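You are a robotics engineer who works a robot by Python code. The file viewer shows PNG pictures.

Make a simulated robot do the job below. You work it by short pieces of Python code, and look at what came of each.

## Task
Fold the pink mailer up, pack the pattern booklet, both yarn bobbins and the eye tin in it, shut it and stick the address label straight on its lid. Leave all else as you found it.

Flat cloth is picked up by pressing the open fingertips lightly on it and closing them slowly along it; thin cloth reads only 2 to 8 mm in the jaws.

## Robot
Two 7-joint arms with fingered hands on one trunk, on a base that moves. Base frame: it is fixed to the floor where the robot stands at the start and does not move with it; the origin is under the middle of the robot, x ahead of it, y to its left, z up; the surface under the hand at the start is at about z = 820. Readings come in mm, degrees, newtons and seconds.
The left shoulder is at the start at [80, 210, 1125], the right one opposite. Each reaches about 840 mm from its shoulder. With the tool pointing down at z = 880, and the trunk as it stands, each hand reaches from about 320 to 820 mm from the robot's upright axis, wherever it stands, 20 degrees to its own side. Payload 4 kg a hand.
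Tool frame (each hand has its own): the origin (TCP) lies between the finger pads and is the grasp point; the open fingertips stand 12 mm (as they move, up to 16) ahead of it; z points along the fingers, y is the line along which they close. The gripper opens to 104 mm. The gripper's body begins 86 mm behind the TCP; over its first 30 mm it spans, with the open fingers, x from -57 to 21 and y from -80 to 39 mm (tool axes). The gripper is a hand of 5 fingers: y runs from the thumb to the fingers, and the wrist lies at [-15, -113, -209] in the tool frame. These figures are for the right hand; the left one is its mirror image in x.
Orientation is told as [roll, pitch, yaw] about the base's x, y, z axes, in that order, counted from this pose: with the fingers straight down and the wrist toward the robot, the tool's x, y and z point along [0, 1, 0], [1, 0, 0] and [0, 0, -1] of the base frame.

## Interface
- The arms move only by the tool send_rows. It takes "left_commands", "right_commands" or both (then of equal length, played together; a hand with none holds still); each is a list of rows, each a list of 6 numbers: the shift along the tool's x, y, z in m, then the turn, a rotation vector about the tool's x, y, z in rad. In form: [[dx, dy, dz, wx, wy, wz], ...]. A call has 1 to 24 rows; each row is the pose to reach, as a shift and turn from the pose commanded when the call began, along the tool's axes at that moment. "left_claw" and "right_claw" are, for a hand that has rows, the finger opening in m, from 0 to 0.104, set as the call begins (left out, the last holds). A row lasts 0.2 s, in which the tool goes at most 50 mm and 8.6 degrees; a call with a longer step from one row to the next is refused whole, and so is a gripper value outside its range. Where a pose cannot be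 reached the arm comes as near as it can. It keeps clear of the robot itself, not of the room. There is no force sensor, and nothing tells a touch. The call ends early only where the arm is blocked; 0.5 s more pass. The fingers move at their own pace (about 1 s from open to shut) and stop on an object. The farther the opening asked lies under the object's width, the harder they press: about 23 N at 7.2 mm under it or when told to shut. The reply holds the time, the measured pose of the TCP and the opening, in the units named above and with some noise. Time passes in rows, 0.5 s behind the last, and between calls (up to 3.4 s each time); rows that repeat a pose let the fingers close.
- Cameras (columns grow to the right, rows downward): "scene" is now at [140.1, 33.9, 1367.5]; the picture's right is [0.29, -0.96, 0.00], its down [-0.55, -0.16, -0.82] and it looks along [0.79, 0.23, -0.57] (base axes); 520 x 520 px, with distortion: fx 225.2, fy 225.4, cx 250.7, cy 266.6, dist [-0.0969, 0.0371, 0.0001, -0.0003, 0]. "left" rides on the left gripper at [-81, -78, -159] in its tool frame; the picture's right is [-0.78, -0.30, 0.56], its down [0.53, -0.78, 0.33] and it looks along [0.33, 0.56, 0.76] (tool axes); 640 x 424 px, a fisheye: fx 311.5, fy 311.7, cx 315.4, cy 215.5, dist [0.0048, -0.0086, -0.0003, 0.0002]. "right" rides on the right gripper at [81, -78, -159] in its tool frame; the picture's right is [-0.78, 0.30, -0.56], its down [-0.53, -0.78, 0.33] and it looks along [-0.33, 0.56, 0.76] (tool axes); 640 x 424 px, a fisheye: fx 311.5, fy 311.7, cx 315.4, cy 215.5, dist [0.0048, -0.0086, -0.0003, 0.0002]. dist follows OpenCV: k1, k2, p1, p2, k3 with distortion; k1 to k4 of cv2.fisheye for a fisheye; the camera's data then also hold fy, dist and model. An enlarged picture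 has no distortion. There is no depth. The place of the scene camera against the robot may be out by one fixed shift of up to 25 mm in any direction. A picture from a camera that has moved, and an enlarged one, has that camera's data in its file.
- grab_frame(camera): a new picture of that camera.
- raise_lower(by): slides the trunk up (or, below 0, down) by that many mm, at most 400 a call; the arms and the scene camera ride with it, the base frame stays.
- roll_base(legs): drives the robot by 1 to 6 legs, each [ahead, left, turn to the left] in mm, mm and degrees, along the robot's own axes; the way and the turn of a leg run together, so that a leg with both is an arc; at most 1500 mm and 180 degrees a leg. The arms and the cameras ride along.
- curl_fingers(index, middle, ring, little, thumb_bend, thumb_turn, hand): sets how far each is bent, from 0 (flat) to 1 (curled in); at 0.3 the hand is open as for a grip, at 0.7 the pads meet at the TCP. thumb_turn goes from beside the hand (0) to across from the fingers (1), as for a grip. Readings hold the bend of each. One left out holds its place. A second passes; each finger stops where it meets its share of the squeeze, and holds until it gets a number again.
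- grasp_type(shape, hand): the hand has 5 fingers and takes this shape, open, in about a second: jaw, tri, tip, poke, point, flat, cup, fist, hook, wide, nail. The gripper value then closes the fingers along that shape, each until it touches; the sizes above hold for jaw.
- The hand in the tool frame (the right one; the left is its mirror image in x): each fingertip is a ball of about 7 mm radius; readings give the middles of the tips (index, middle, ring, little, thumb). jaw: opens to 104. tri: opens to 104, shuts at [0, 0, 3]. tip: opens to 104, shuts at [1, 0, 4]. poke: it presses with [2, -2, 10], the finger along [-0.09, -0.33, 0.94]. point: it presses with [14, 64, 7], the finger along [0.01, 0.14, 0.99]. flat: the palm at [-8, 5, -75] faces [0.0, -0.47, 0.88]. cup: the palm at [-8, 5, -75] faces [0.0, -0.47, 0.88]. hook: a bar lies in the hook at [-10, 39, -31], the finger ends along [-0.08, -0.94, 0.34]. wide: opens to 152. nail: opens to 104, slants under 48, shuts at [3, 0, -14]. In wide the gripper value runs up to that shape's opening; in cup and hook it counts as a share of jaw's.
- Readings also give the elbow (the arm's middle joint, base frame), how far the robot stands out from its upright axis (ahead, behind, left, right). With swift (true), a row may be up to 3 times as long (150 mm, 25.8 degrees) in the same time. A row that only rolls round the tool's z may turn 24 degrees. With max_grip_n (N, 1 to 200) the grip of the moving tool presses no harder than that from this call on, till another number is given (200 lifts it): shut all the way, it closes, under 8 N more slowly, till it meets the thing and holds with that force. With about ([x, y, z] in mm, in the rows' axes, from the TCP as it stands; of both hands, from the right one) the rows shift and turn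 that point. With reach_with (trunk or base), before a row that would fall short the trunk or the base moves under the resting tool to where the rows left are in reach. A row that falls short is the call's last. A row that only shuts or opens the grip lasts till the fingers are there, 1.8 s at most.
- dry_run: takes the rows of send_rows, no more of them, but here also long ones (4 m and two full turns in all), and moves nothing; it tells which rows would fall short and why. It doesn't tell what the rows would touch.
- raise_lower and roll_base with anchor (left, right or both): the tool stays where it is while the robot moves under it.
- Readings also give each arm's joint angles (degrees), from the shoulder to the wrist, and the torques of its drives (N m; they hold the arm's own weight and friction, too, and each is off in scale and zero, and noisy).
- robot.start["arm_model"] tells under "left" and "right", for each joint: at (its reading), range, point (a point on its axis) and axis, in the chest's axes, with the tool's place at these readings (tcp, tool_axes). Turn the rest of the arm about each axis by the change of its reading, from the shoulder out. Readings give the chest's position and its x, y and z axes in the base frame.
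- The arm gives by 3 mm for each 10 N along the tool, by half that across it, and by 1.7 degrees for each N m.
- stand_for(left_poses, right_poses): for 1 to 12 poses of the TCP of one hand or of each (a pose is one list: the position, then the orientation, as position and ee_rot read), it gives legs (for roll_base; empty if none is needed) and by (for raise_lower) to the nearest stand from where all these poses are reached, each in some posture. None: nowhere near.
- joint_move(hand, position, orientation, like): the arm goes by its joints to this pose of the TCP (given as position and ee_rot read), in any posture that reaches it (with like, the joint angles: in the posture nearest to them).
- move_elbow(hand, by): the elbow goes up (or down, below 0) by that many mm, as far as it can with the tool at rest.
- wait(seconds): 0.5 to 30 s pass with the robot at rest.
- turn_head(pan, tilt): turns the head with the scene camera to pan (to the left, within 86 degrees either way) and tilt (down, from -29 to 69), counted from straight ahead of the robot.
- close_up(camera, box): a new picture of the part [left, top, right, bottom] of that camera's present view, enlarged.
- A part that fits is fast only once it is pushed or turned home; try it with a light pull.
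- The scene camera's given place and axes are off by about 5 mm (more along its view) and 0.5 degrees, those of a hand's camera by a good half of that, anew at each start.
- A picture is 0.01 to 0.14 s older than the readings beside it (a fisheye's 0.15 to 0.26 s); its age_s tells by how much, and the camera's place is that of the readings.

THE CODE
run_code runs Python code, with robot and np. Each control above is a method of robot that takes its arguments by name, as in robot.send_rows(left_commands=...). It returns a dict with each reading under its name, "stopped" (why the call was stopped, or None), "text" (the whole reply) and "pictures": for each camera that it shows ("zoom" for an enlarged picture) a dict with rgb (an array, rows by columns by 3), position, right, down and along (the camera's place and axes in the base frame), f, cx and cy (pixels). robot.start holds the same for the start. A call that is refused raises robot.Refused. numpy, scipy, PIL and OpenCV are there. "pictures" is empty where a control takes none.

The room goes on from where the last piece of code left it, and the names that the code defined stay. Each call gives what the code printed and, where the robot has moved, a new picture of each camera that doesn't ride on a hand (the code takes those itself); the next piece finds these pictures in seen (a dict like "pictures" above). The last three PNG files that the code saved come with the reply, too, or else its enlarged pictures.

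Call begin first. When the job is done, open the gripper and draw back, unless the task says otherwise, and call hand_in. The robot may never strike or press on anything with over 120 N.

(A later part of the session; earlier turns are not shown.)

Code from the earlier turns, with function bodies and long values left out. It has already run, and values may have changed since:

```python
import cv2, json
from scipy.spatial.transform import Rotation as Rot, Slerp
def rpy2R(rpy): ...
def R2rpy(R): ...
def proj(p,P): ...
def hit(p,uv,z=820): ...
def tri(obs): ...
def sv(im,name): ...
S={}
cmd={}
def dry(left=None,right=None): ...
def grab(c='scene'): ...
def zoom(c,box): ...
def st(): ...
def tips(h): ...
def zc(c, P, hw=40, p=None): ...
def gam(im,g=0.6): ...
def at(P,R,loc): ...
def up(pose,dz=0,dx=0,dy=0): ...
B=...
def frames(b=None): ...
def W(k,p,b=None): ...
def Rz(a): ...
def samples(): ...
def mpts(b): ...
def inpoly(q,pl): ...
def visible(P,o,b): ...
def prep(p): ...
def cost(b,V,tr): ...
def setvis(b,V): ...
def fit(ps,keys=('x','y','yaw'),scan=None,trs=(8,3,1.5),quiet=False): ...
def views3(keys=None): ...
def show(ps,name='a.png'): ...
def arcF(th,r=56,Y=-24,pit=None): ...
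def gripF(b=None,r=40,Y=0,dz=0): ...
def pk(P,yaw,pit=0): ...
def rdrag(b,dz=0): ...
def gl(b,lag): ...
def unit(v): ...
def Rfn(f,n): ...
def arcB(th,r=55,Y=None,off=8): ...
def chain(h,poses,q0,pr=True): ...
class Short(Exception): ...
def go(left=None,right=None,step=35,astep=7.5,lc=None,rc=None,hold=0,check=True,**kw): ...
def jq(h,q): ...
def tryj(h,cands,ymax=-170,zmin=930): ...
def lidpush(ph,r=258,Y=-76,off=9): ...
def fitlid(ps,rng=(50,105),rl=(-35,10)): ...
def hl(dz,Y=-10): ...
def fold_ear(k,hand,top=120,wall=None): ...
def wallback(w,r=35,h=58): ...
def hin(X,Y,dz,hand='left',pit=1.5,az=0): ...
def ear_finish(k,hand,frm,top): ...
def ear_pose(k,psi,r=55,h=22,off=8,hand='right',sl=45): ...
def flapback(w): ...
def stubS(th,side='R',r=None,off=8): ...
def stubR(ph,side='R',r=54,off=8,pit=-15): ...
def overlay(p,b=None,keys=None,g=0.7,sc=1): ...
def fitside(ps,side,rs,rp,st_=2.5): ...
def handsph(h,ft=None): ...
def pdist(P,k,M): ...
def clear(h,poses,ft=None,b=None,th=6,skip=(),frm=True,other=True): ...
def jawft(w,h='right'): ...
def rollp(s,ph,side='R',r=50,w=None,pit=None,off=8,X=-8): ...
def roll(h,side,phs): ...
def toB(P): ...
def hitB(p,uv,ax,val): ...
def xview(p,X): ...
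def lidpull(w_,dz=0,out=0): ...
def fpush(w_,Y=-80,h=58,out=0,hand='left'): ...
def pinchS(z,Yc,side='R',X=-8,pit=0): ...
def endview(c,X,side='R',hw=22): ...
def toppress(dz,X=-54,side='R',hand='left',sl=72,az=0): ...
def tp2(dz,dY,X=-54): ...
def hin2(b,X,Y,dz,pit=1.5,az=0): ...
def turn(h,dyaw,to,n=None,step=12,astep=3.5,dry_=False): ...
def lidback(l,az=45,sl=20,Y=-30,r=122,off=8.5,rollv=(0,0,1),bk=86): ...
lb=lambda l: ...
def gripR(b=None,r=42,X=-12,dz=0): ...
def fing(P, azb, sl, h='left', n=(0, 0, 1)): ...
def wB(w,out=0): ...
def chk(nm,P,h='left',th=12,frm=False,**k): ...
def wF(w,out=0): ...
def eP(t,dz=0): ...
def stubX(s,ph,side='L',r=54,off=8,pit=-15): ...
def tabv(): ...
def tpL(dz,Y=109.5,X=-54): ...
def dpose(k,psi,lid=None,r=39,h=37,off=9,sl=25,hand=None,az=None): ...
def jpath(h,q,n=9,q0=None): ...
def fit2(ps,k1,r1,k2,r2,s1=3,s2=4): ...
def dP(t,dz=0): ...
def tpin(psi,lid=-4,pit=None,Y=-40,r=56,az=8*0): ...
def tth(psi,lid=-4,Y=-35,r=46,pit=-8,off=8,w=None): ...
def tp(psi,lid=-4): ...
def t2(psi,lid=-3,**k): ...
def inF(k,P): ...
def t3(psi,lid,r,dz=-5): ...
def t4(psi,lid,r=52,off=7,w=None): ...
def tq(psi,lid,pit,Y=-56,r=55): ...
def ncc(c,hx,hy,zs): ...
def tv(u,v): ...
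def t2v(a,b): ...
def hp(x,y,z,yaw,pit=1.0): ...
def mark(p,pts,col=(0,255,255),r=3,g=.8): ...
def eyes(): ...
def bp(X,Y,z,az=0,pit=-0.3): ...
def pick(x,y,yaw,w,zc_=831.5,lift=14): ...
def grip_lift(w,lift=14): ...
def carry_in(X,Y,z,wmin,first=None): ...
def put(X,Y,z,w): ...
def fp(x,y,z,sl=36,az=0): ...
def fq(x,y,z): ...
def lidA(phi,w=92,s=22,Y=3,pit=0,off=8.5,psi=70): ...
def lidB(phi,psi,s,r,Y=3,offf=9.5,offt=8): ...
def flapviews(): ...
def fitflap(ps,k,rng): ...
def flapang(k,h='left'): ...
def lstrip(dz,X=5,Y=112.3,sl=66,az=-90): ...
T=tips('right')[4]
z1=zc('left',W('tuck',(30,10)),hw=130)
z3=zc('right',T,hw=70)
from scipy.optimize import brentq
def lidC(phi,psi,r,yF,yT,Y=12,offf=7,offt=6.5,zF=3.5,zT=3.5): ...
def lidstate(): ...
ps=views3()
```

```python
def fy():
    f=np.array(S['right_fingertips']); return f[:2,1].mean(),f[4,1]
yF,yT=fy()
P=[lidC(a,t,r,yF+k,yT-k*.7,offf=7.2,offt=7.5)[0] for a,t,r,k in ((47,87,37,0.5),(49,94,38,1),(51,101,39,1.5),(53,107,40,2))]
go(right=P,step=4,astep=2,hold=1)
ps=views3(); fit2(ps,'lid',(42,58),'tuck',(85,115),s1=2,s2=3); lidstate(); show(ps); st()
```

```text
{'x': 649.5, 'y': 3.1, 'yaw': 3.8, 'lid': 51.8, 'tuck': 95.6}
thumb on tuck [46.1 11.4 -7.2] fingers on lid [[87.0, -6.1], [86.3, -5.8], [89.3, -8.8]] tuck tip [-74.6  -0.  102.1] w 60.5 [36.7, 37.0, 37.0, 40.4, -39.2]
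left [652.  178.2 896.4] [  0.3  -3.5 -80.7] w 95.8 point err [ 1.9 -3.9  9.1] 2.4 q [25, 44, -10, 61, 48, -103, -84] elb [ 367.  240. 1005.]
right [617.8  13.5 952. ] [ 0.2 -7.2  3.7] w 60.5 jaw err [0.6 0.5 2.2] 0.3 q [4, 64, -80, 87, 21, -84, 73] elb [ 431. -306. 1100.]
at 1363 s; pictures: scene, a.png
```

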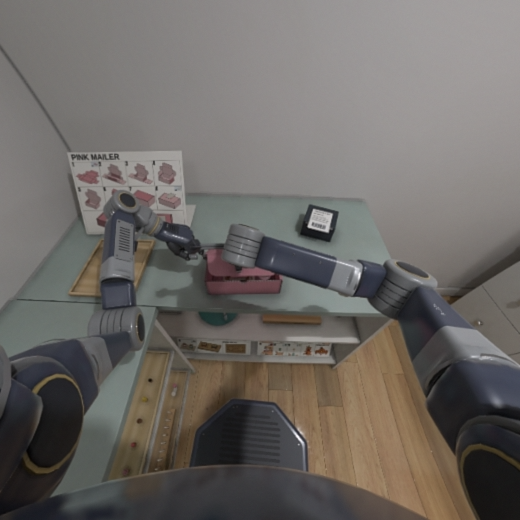

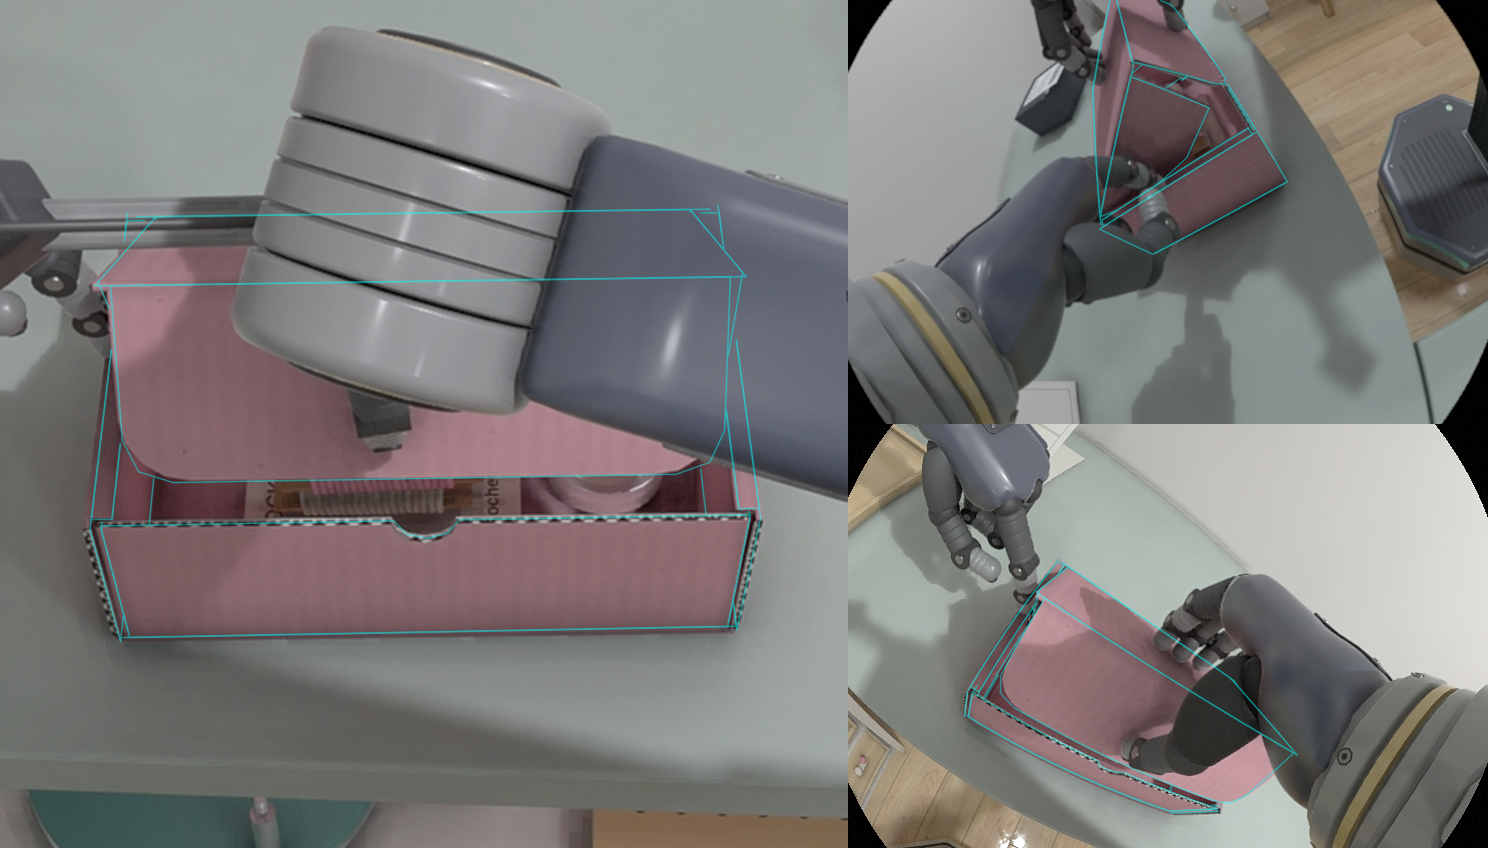

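```python
yF,yT=fy()
P=[lidC(a,t,r,yF+k,yT-k*.7,offf=6.2,offt=7.2)[0] for a,t,r,k in ((53,101,46,0.3),(54.5,106,46,.6),(56,111,46,1))]
go(right=P,step=3,astep=2,hold=1)
ps=views3(); fit2(ps,'lid',(48,62),'tuck',(92,118),s1=2,s2=3); lidstate(); show(ps); st()
```

```text
{'x': 649.0, 'y': 2.7, 'yaw': 3.8, 'lid': 55.6, 'tuck': 112.3}
thumb on tuck [42.4 12.4 -7.9] fingers on lid [[72.7, -7.2], [72.0, -7.0], [74.9, -10.2]] tuck tip [-57.9   0.   85.8] w 61.7 [36.7, 37.0, 37.0, 40.4, -39.2]
left [650.2 178.6 895.3] [  0.5  -3.5 -80.7] w 95.8 point err [ 0.  -3.5  8. ] 2.4 q [25, 44, -10, 61, 48, -103, -84] elb [ 367.  240. 1005.]
right [626.1  13.5 940.3] [ 0.  -7.6  3.9] w 61.7 jaw err [ 0.2 -0.1  2.9] 0.4 q [4, 62, -81, 85, 19, -81, 73] elb [ 426. -304. 1091.]
at 1364 s; pictures: scene, a.png
```

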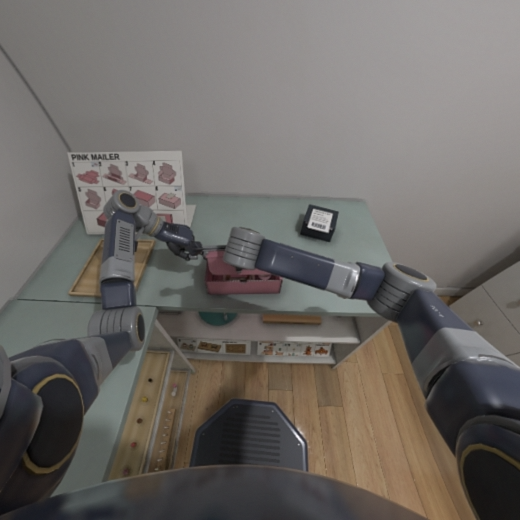

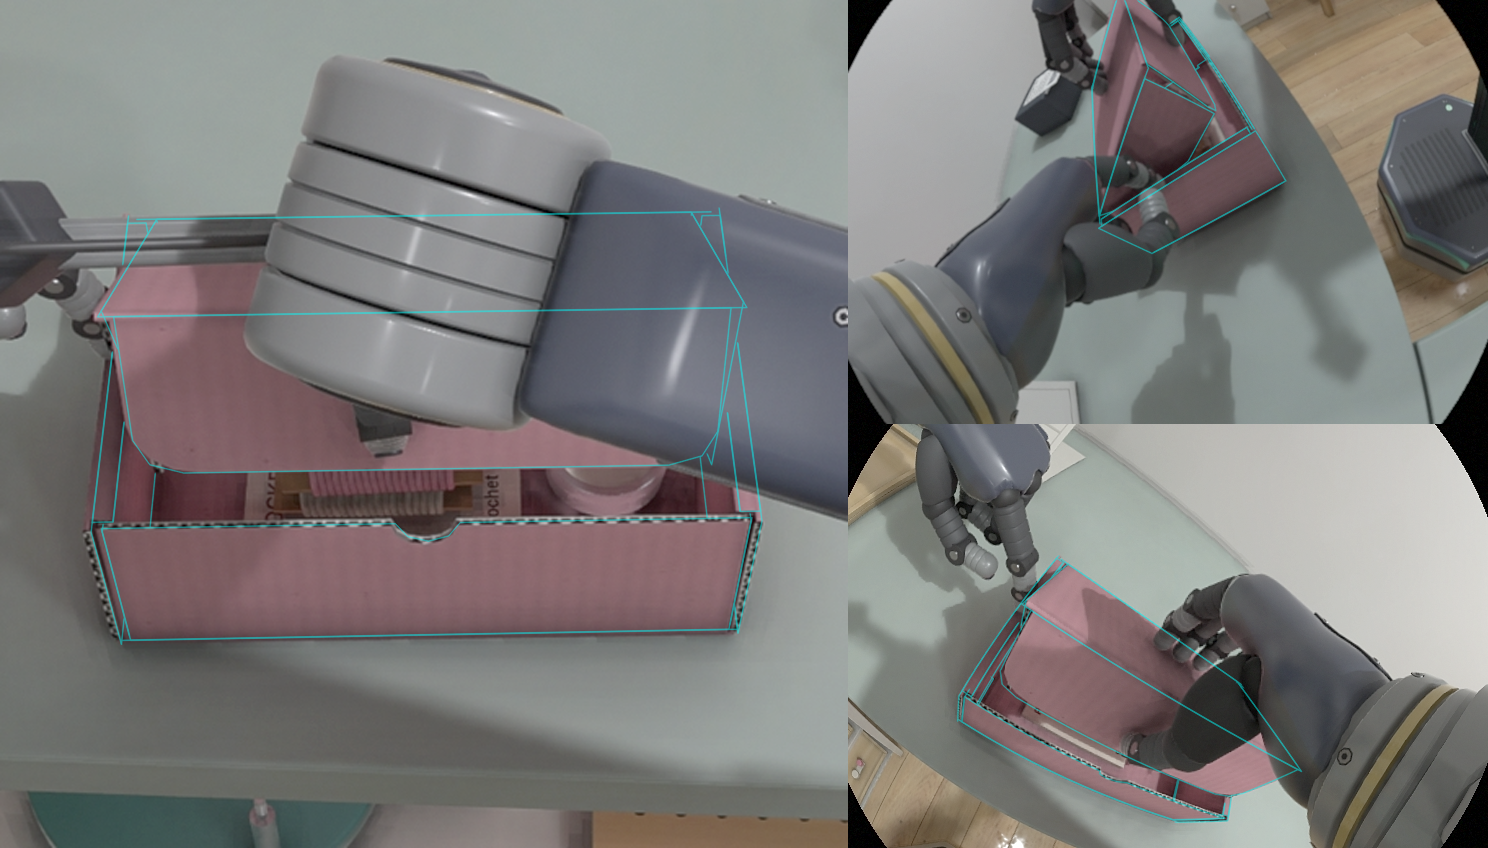

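```python
def rotabout(pose,c,axis,ang):
    R=Rot.from_rotvec(np.radians(ang)*unit(axis)).as_matrix(); return (R@(pose[0]-c)+c,R@pose[1])
hc=W('lid',(0,0)); ax=-Rz(B['yaw'])@np.array([0,1.,0])
p0=cmd['right']; P=[rotabout(p0,hc,ax,a) for a in (3,6,9,11.5)]
print(toB(P[-1][0]),R2rpy(P[-1][1]),clear('right',P[-1:],b={**B,'lid':67},frm=False,th=12))
go(right=P,step=4,astep=2,hold=1)
ps=views3(); fit2(ps,'lid',(58,72),'tuck',(100,118),s1=2,s2=3); lidstate(); show(ps); st()
```

```text
[-28.97420047  12.42267815  96.9070156 ] [-2.17801355e-03 -1.95032459e+01  3.84081439e+00] {'F': (2, 'tip4', 0), 'lid': (-4, 'tip1', 0), 'tuck': (-1, 'tip4', 0)}
{'x': 648.2, 'y': 3.4, 'yaw': 3.6, 'lid': 66.4, 'tuck': 112.6}
thumb on tuck [42.8 10.2 -7.9] fingers on lid [[73.9, -7.1], [73.1, -6.9], [75.9, -10.1]] tuck tip [-57.5  -0.   61.5] w 61.5 [36.7, 37.0, 37.0, 40.4, -38.1]
left [650.7 178.4 894.8] [  0.4  -3.2 -80.6] w 95.8 point err [ 0.5 -3.7  7.5] 2.1 q [25, 44, -10, 61, 48, -103, -84] elb [ 366.  241. 1005.]
right [617.5  12.2 922. ] [ -0.1 -19.1   4.1] w 61.5 jaw err [-1.7 -0.9  4.1] 0.5 q [6, 57, -90, 90, 2, -79, 83] elb [ 413. -315. 1077.]
at 1367 s; pictures: scene, a.png
```

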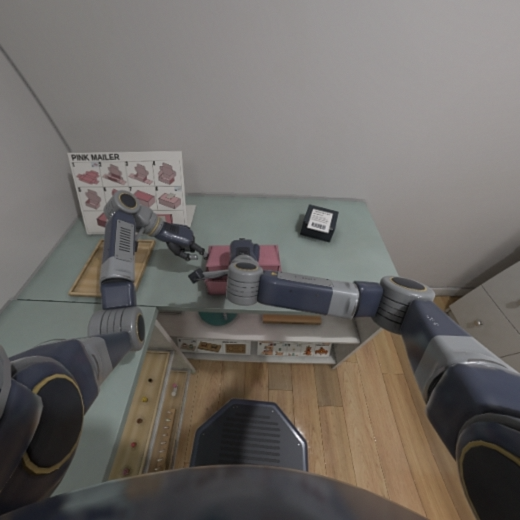

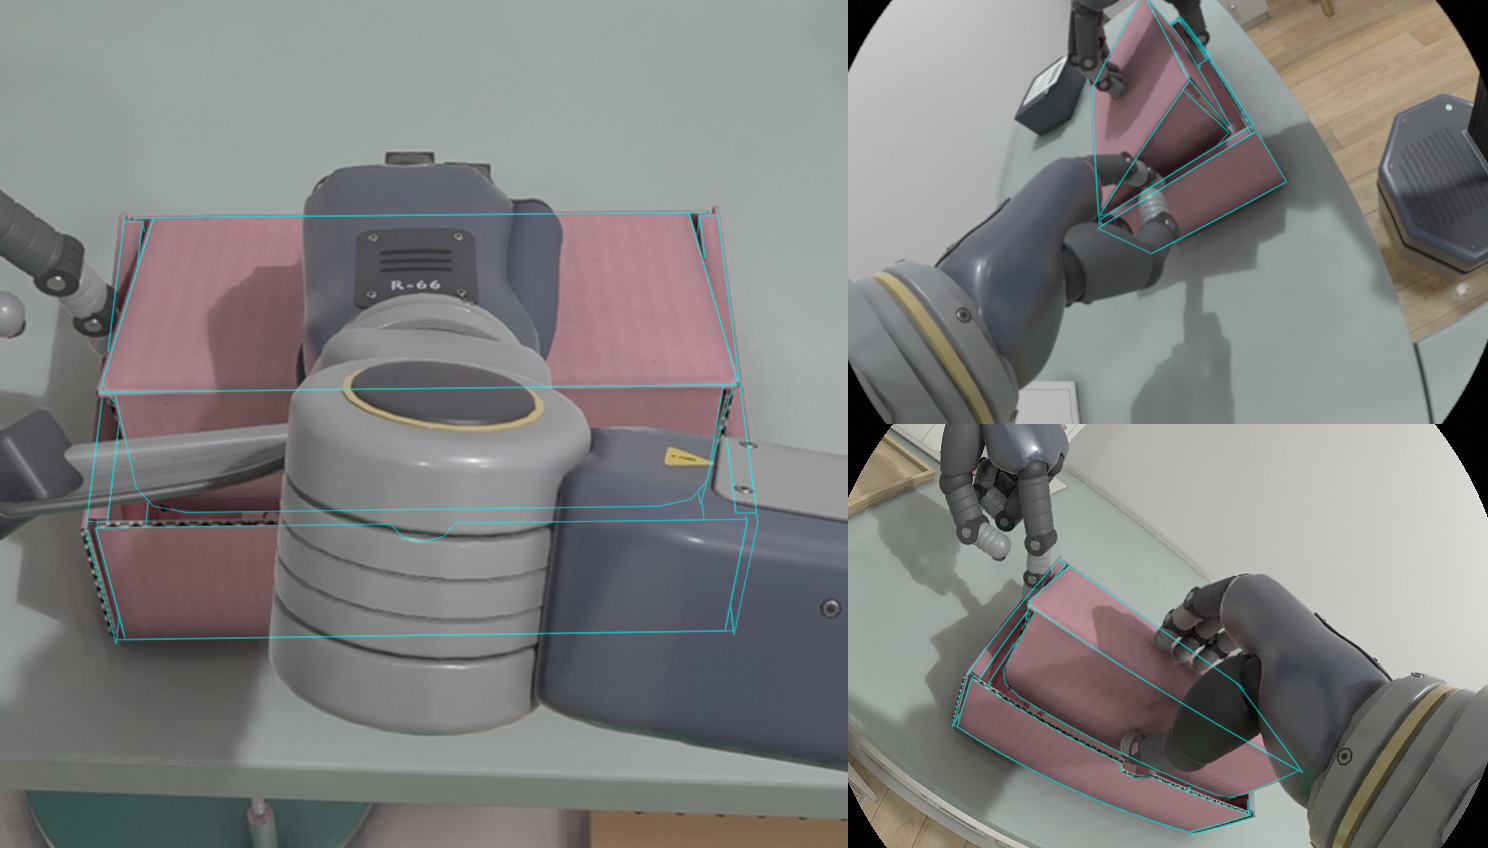

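```python
def lidD(phi,L,pit,Y=12,off=7,yF=37):
    b={**B,'lid':phi,'tuck':100}
    return at(W('lid',(L,Y,-off),b),Rz(B['yaw'])@rpy2R([0,pit,0]),(0,yF,3.5))
P=[lidD(*a) for a in ((67.5,79,-17),(69,88,-14),(71,100,-10),(73,110,-8),(78,111,-7))]
print(dry(right=P)[:100])
go(right=P,step=5,astep=2,hold=1)
ps=views3(); fit2(ps,'lid',(66,84),'tuck',(88,110),s1=2,s2=3); lidstate(); show(ps); st()
```

```text
every row is in reach
right fingertips at the last pose, as now bent (base frame): [[603.0, 104.0, 9
{'x': 648.9, 'y': 3.3, 'yaw': 3.8, 'lid': 78.3, 'tuck': 96.4}
thumb on tuck [  8.   12.9 -46. ] fingers on lid [[113.8, -9.1], [112.6, -9.5], [113.9, -13.5]] tuck tip [-71.2   0.   34.2] w 58.6 [35.7, 37.0, 37.0, 40.4, -37.7]
left [651.3 178.3 895.9] [  0.3  -3.6 -80.6] w 0.0 point err [ 1.1 -3.7  8.6] 2.5 q [25, 44, -10, 61, 48, -103, -84] elb [ 364.  244. 1002.]
right [573.3  11.8 926.1] [ 0.1 -7.   3.8] w 58.6 jaw err [-0.8  1.   3.3] 0.3 q [5, 58, -85, 94, 15, -87, 77] elb [ 418. -309. 1072.]
at 1370 s; pictures: scene, a.png
```

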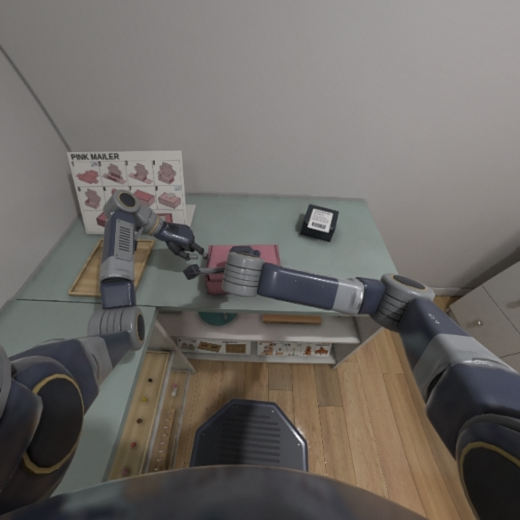

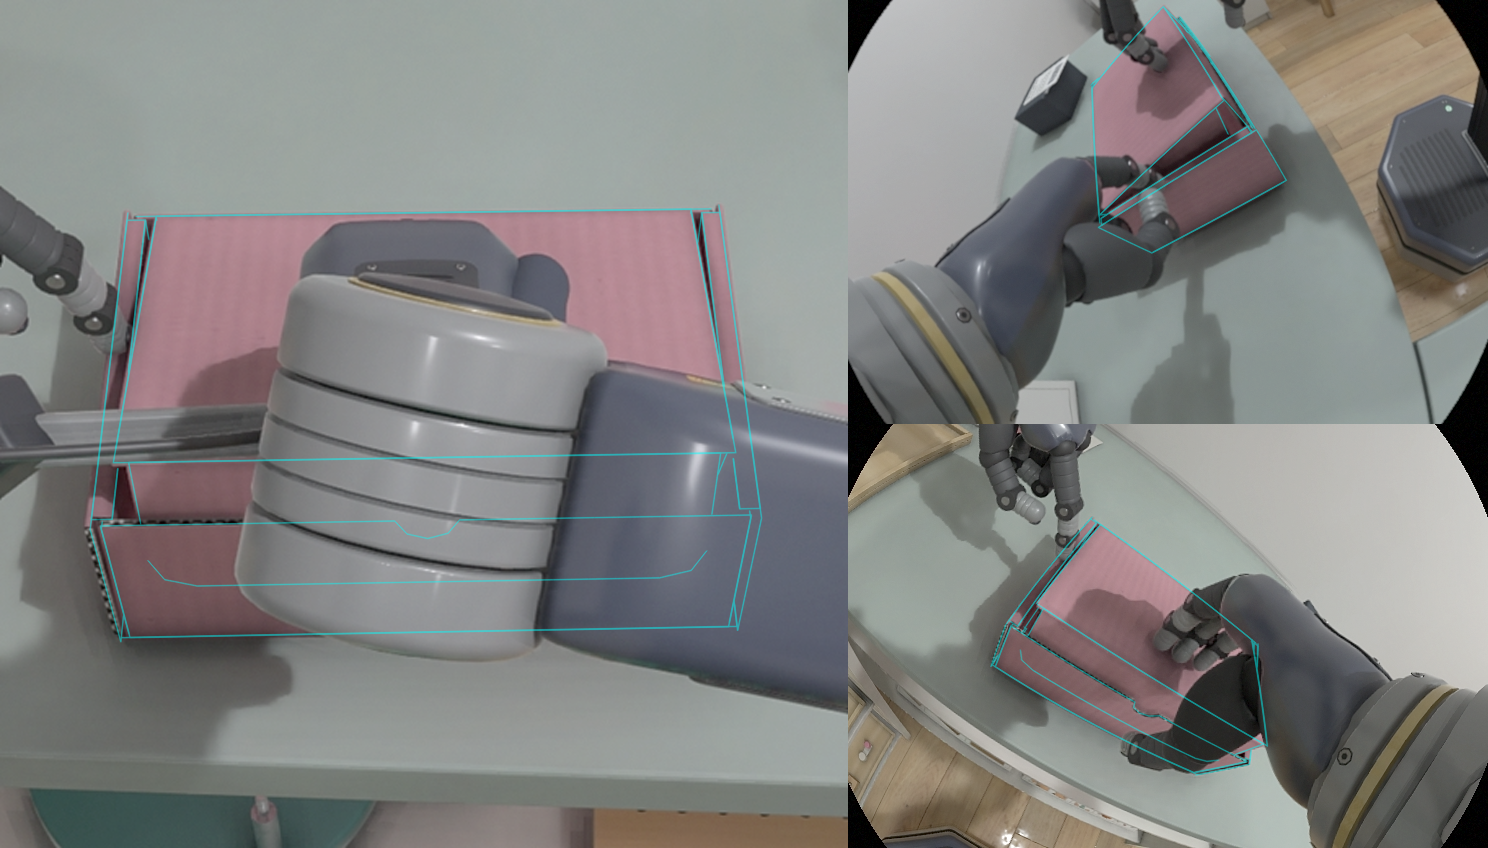

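```python
P=[lidD(*a,off=8) for a in ((83,111,-6),(87,111,-5),(90,111,-4),(92.5,111,-4))]
go(right=P,step=4,astep=2,hold=2)
ps=views3(); B['tuck']=90; fit(ps,scan={'lid':(82,96)}); lidstate(); show(ps); st()
```

```text
{'x': 649.9, 'y': 3.5, 'yaw': 3.6, 'lid': 89.9}
thumb on tuck [ -1.1   9.9 -45.6] fingers on lid [[110.7, -6.3], [111.3, -5.7], [110.2, -9.5]] tuck tip [-67.9   0.    6. ] w 58.5 [36.4, 35.7, 37.0, 40.4, -37.7]
left [650.8 178.5 896. ] [  0.3  -3.6 -80.6] w 0.0 point err [ 0.6 -3.6  8.7] 2.5 q [25, 44, -10, 61, 48, -103, -84] elb [ 364.  244. 1002.]
right [573.    9.3 901.2] [-0.1 -4.1  3.9] w 58.5 jaw err [ 2.2 -0.8  3.2] 0.2 q [6, 56, -85, 92, 16, -85, 76] elb [ 407. -310. 1061.]
at 1372 s; pictures: scene, a.png
```

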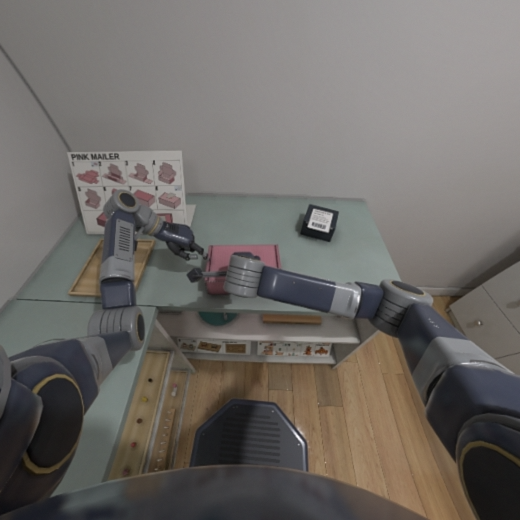

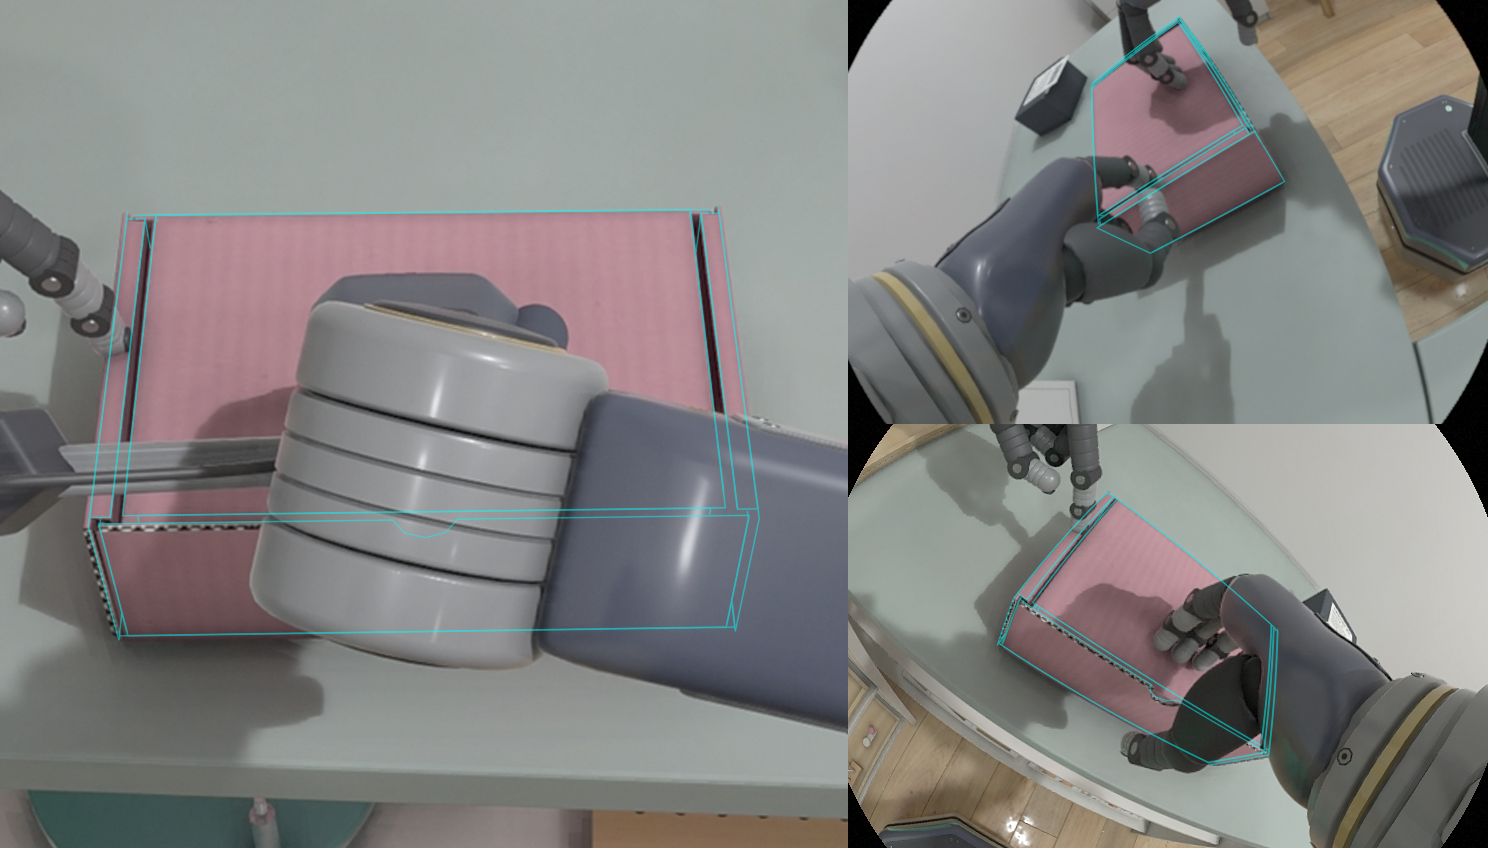

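```python
go(right=[up(cmd['right'],-3)],step=2,hold=3); st()
p_home=cmd['right']
go(right=[up(cmd['right'],22)],step=3,hold=4)
ps=views3(); fit(ps,scan={'lid':(76,96)}); lidstate(); show(ps); st()
```

```text
left [650.9 178.  895.9] [  0.3  -3.6 -80.6] w 96.2 point err [ 0.7 -4.   8.6] 2.5 q [25, 44, -10, 61, 48, -103, -84] elb [ 366.  242. 1005.]
right [572.8   9.4 900.7] [-0.1 -4.5  4.1] w 58.4 jaw err [ 2.  -0.8  5.7] 0.6 q [6, 56, -85, 92, 16, -84, 76] elb [ 406. -311. 1065.]
{'x': 649.6, 'y': 3.2, 'yaw': 3.6, 'lid': 90.0}
thumb on tuck [-20.1  10.6 -47. ] fingers on lid [[112.0, -24.5], [110.3, -24.2], [111.5, -27.7]] tuck tip [-67.7   0.    5.8] w 59.4 [36.4, 38.0, 37.0, 40.4, -37.7]
left [651.2 178.4 895.9] [  0.2  -3.6 -80.6] w 0.1 point err [ 1.  -3.6  8.6] 2.4 q [25, 44, -10, 61, 48, -104, -84] elb [ 366.  242. 1005.]
right [571.3   9.6 919.5] [-0.1 -3.7  3.8] w 59.4 jaw err [ 0.5 -0.6  2.5] 0.3 q [5, 58, -84, 93, 19, -87, 76] elb [ 415. -307. 1073.]
at 1376 s; pictures: scene, a.png
```

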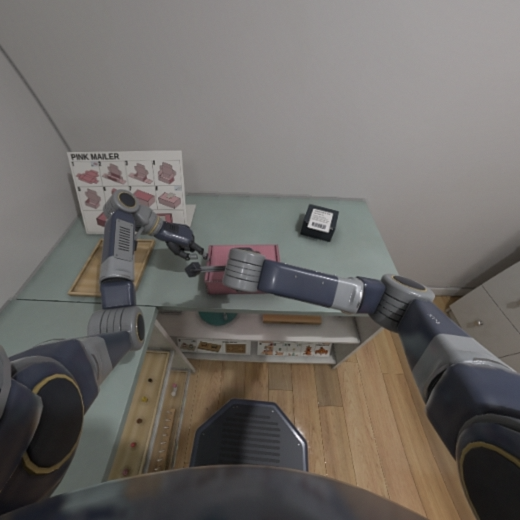

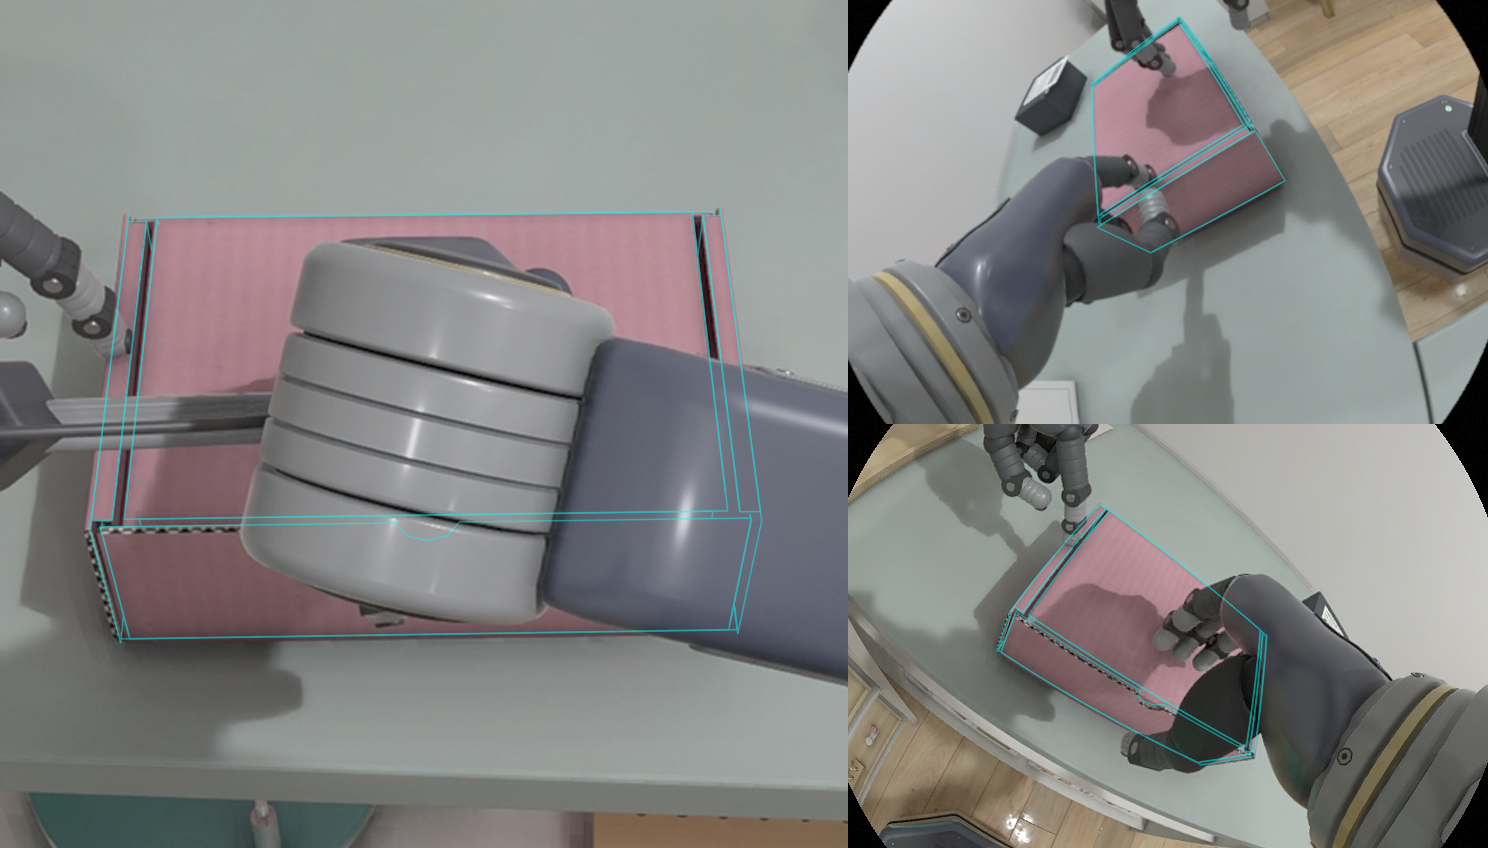

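```python
go(left=[up(cmd['left'],14),up(cmd['left'],45,dy=25)],right=[up(cmd['right'],40),up(cmd['right'],90)],step=10)
PRk=hp(600,-270,1030,0,-15)
print(dry(right=[PRk])[:100])
go(right=[PRk],hold=1); st()
ps=views3(); fit(ps); fit(ps,keys=('x','y','yaw','lid','F','Bk'),trs=(3,1.5)); show(ps)
z1=zc('scene',np.array([880,-270,880.]),hw=30); z2=zc('right',np.array([880,-270,880.]),hw=80)
sv(np.hstack([cv2.resize(z1['rgb'],(640,640)),cv2.resize(z2['rgb'],(966,640))]),'b.png')
```

```text
every row is in reach
right fingertips at the last pose, as now bent (base frame): [[669.0, -173.0, 
left [648.5 205.1 933.5] [  0.1  -1.2 -80.7] w 96.1 point err [-1.7 -1.9  1.2] 0.4 q [27, 47, -9, 64, 48, -109, -82] elb [ 374.  255. 1018.]
right [ 599.9 -268.8 1032.5] [  0.1 -14.5  -0. ] w 59.4 jaw err [-0.1  1.2  2.5] 0.5 q [62, 61, -79, 119, 32, -75, 45] elb [ 262. -499. 1086.]
{'x': 648.3, 'y': 10.7, 'yaw': 2.9}
{'x': 648.5, 'y': 10.8, 'yaw': 3.1, 'lid': 91.0, 'F': 88.8, 'Bk': 90.5}
at 1382 s; pictures: scene, a.png, b.png
```

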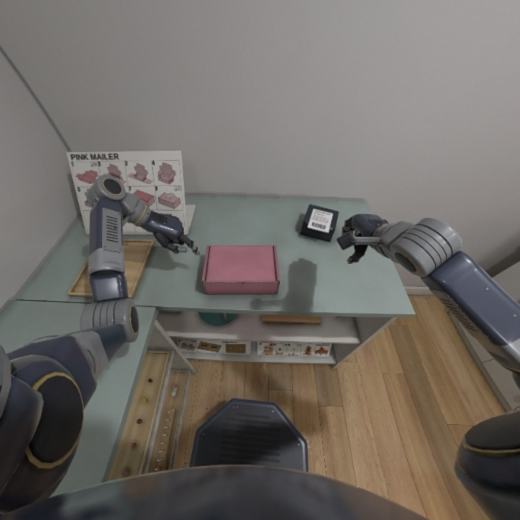

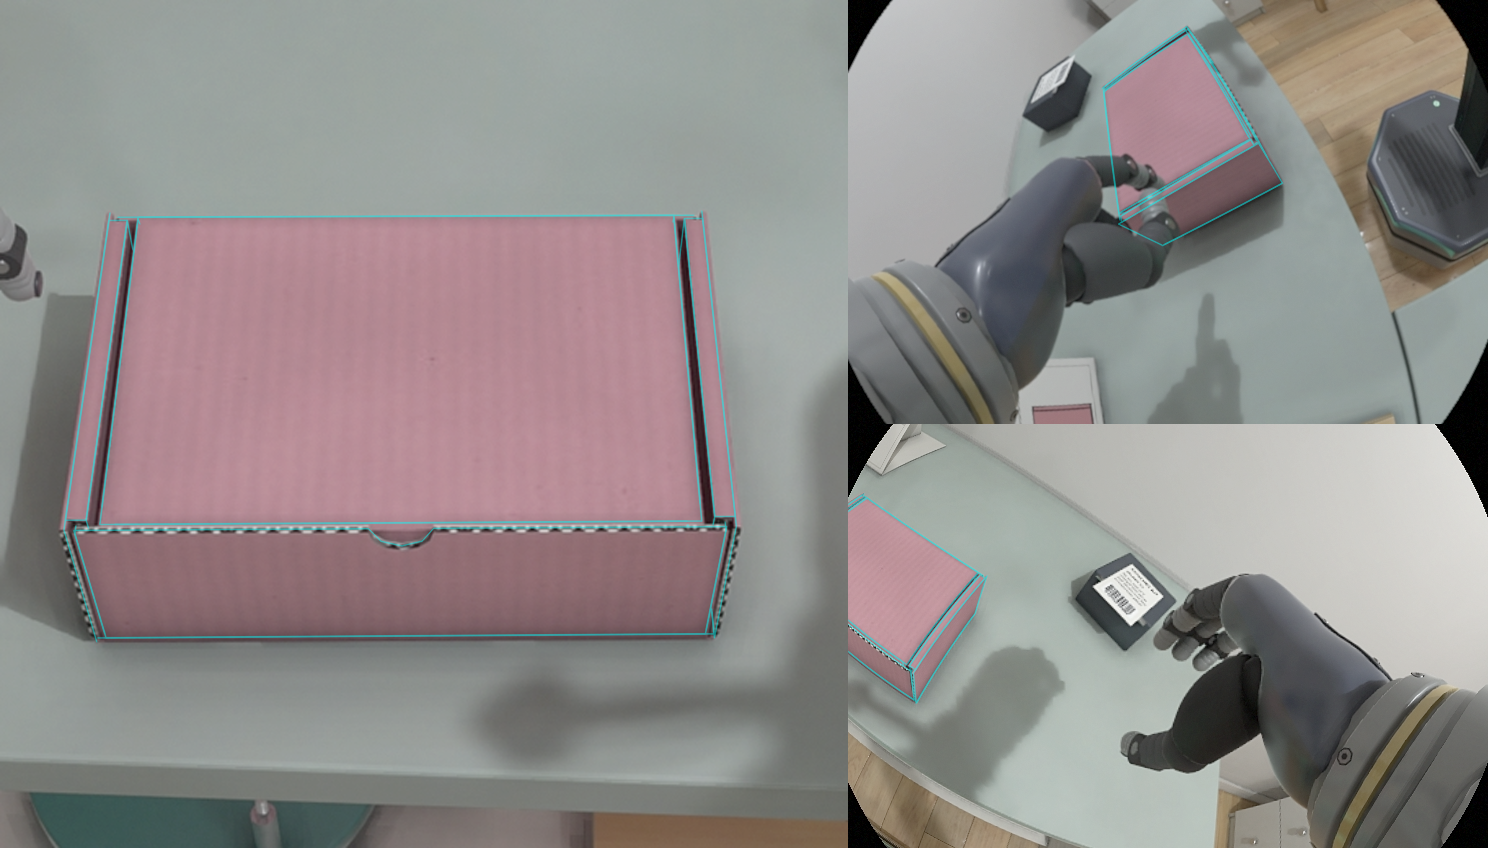

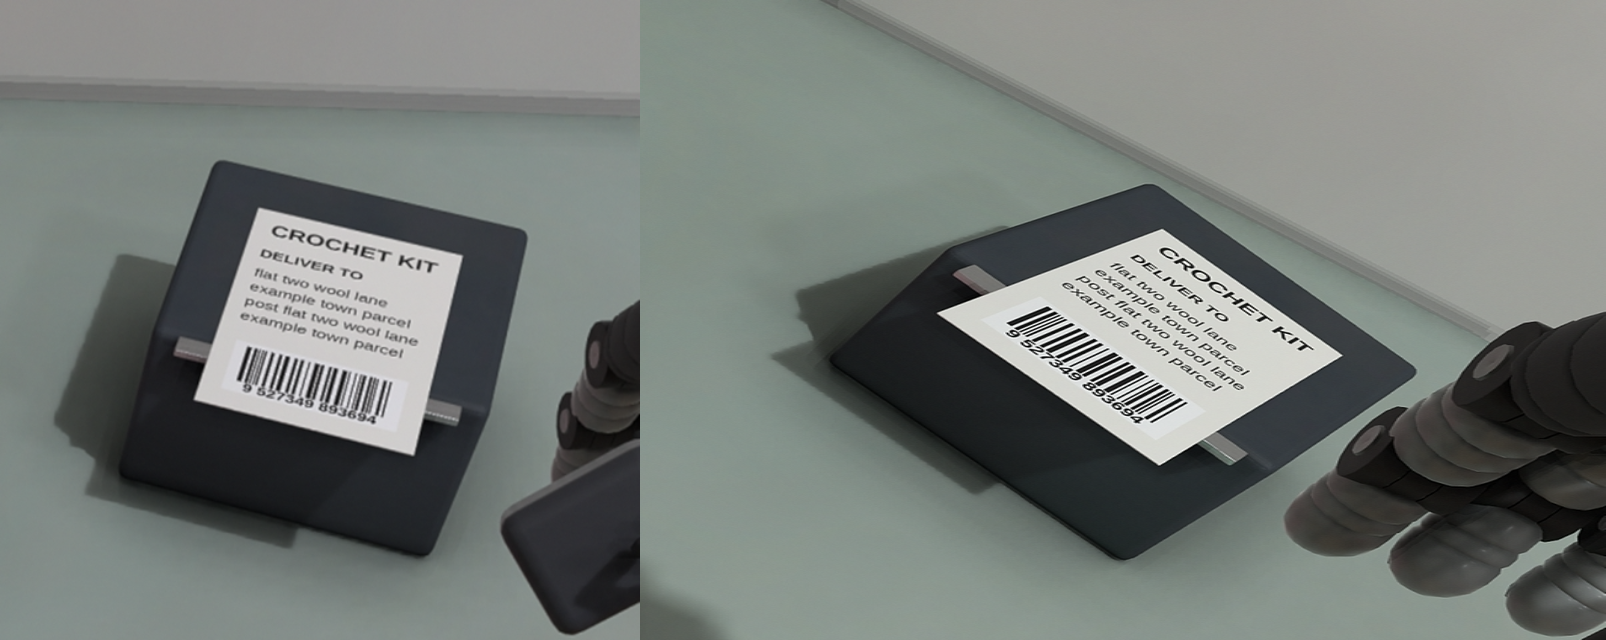

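```python
def labelquad(p,seed,th=None):
    g=p['rgb'].min(2).astype(np.uint8); uv=proj(p,seed)
    u,v=int(uv[0]),int(uv[1]); wh=np.percentile(g[max(v-25,0):v+25,max(u-25,0):u+25],85)
    m=(g>(th or wh*0.72)).astype(np.uint8)
    cs,_=cv2.findContours(m,cv2.RETR_LIST,cv2.CHAIN_APPROX_NONE)
    cs=[c for c in cs if cv2.pointPolygonTest(c,(float(u),float(v)),False)>=0 and cv2.contourArea(c)>1500]
    c=min(cs,key=cv2.contourArea)[:,0].astype(np.float32)
    h=cv2.convexHull(c)
    for e in np.arange(2,40,1.):
        q=cv2.approxPolyDP(h,e,True)[:,0]
        if len(q)<=4: break
    L=[]
    for i in range(4):
        a,b=q[i],q[(i+1)%4]; d=(b-a)/np.linalg.norm(b-a); t=(c-a)@d/np.linalg.norm(b-a); n=np.abs((c-a)@np.array([-d[1],d[0]]))
        s=c[(t>.08)&(t<.92)&(n<3)]; vx,vy,x0,y0=cv2.fitLine(s,cv2.DIST_HUBER,0,.01,.01)[:,0]; nn=np.array([-vy,vx]); 
        if nn@(np.array([x0,y0])-q.mean(0))<0: nn=-nn
        L.append((nn,nn@np.array([x0,y0])+0.5))
    return np.array([np.linalg.solve([L[i-1][0],L[i][0]],[L[i-1][1],L[i][1]]) for i in range(4)])
z3=zc('left',np.array([900,-280,890.]),hw=60)
seed=np.array([890,-278,888.])
for z in (z1,z2,z3):
    q=labelquad(z,seed); print(q.round(1),[hit(z,u,890).round() for u in q])
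sv(gam(z3['rgb']),'b.png')
```

```text
[[209.8 168.4]
 [375.3 207.3]
 [335.8 369.5]
 [157.2 324.2]] [array([ 935., -255.,  890.]), array([ 910., -327.,  890.]), array([ 802., -290.,  890.]), array([ 826., -218.,  890.])]
[[345.7 228.4]
 [465.2 355. ]
 [343.7 465.1]
 [196.  312.6]] [array([ 938., -254.,  890.]), array([ 912., -327.,  890.]), array([ 802., -290.,  890.]), array([ 827., -216.,  890.])]
[[505.1 202.5]
 [464.7 332.9]
 [318.8 421.8]
 [361.  302.6]] [array([ 799., -298.,  890.]), array([ 825., -225.,  890.]), array([ 935., -262.,  890.]), array([ 909., -334.,  890.])]
at 1382 s; pictures: b.png
```

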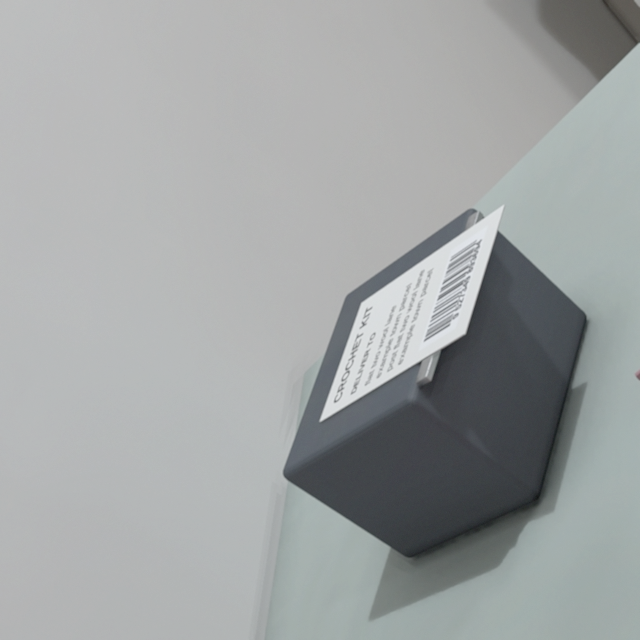

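```python
def labeltri(zs,seed,zg):
    qs=[labelquad(z,seed) for z in zs]; ref=np.array([hit(zs[0],u,zg) for u in qs[0]]); out=[]
    for r_ in ref:
        obs=[(z,q[np.argmin([np.linalg.norm(hit(z,u,zg)-r_) for u in q])]) for z,q in zip(zs,qs)]
        X,e=tri(obs); out.append(X); print(X.round(1),e)
    return np.array(out)
LQ=labeltri([z1,z2,z3],seed,890)
print([round(float(np.linalg.norm(LQ[i]-LQ[(i+1)%4])),1) for i in range(4)])
ul=(LQ[0]+LQ[1]-LQ[2]-LQ[3])/2; print(ul,np.degrees(np.arctan2(ul[1],ul[0]))); vl=(LQ[0]+LQ[3]-LQ[1]-LQ[2])/2; print(np.degrees(np.arctan2(vl[1],vl[0]))-90)
s1=520/640; s2=640/966
def o1(u,v): return (z1,np.array([u,v])*s1)
def o2(u,v): return (z2,np.array([(u-640)*s2,v*(z2['rgb'].shape[0]/640)]))
print(z1['rgb'].shape,z2['rgb'].shape)
for nm,a,b in (('barL top near',(175,349),(953,274)),('barL far',(178,337),(972,264)),('barR top near',(459,413),(1234,458)),('barR far',(462,402),(1247,450)),('botL',(120,474),(831,364)),('botR',(428,557),(1126,560)),('farL',(219,160),(1152,184)),('farR',(528,232),(1417,369))):
    X,e=tri([o1(*a),o2(*b)]); print(nm,X.round(1),e)
```

```text
[ 929.2 -253.   894.1] [0.2, 0.9, 1.1]
[ 904.8 -325.2  893.7] [0.4, 0.8, 1.2]
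[ 795.9 -288.2  894.3] [0.7, 0.5, 1.3]
[ 820.5 -216.1  894.3] [0.5, 0.6, 1.0]
[76.1, 115.1, 76.2, 114.7]
[108.79361482 -36.96169142  -0.39949466] -18.764749116693146
-18.760845538170088
(520, 520, 3) (640, 640, 3)
barL top near [ 849.2 -213.1  891.6] [0.8, 0.8]
barL far [ 853.9 -214.6  894.3] [0.2, 0.2]
barR top near [ 819.3 -307.8  892.9] [0.8, 0.8]
barR far [ 822.  -308.7  896. ] [0.4, 0.4]
botL [ 863.7 -209.   816.4] [0.4, 0.4]
botR [ 824.6 -320.3  817.7] [0.4, 0.4]
farL [ 958.1 -241.9  894. ] [0.2, 0.2]
farR [ 913.3 -349.2  899.1] [0.1, 0.1]
at 1382 s; pictures: none, as the robot has not moved
```

```python
PLk=fing(np.array([560,190,960.]),-30,45,'left')
print(np.round(PLk[0]),R2rpy(PLk[1]),clear('left',[PLk],th=30),dry(left=[PLk])[:80])
go(left=[PLk],hold=1)
z=zoom('scene',[88,184,188,240]); print(z['rgb'].shape)
sv(cv2.resize(z['rgb'],(1200,int(1200*z['rgb'].shape[0]/z['rgb'].shape[1])),interpolation=cv2.INTER_CUBIC),'a.png')
p=grab('left'); sv(p['rgb'],'b.png')
```

```text
[513. 230. 940.] [-1.59027734e-15 -1.81780188e+01 -2.69496569e+01] {} every row is in reach
left fingertips at the last pose, as now bent (base frame)
(520, 520, 3)
at 1385 s; pictures: scene, a.png, b.png
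```

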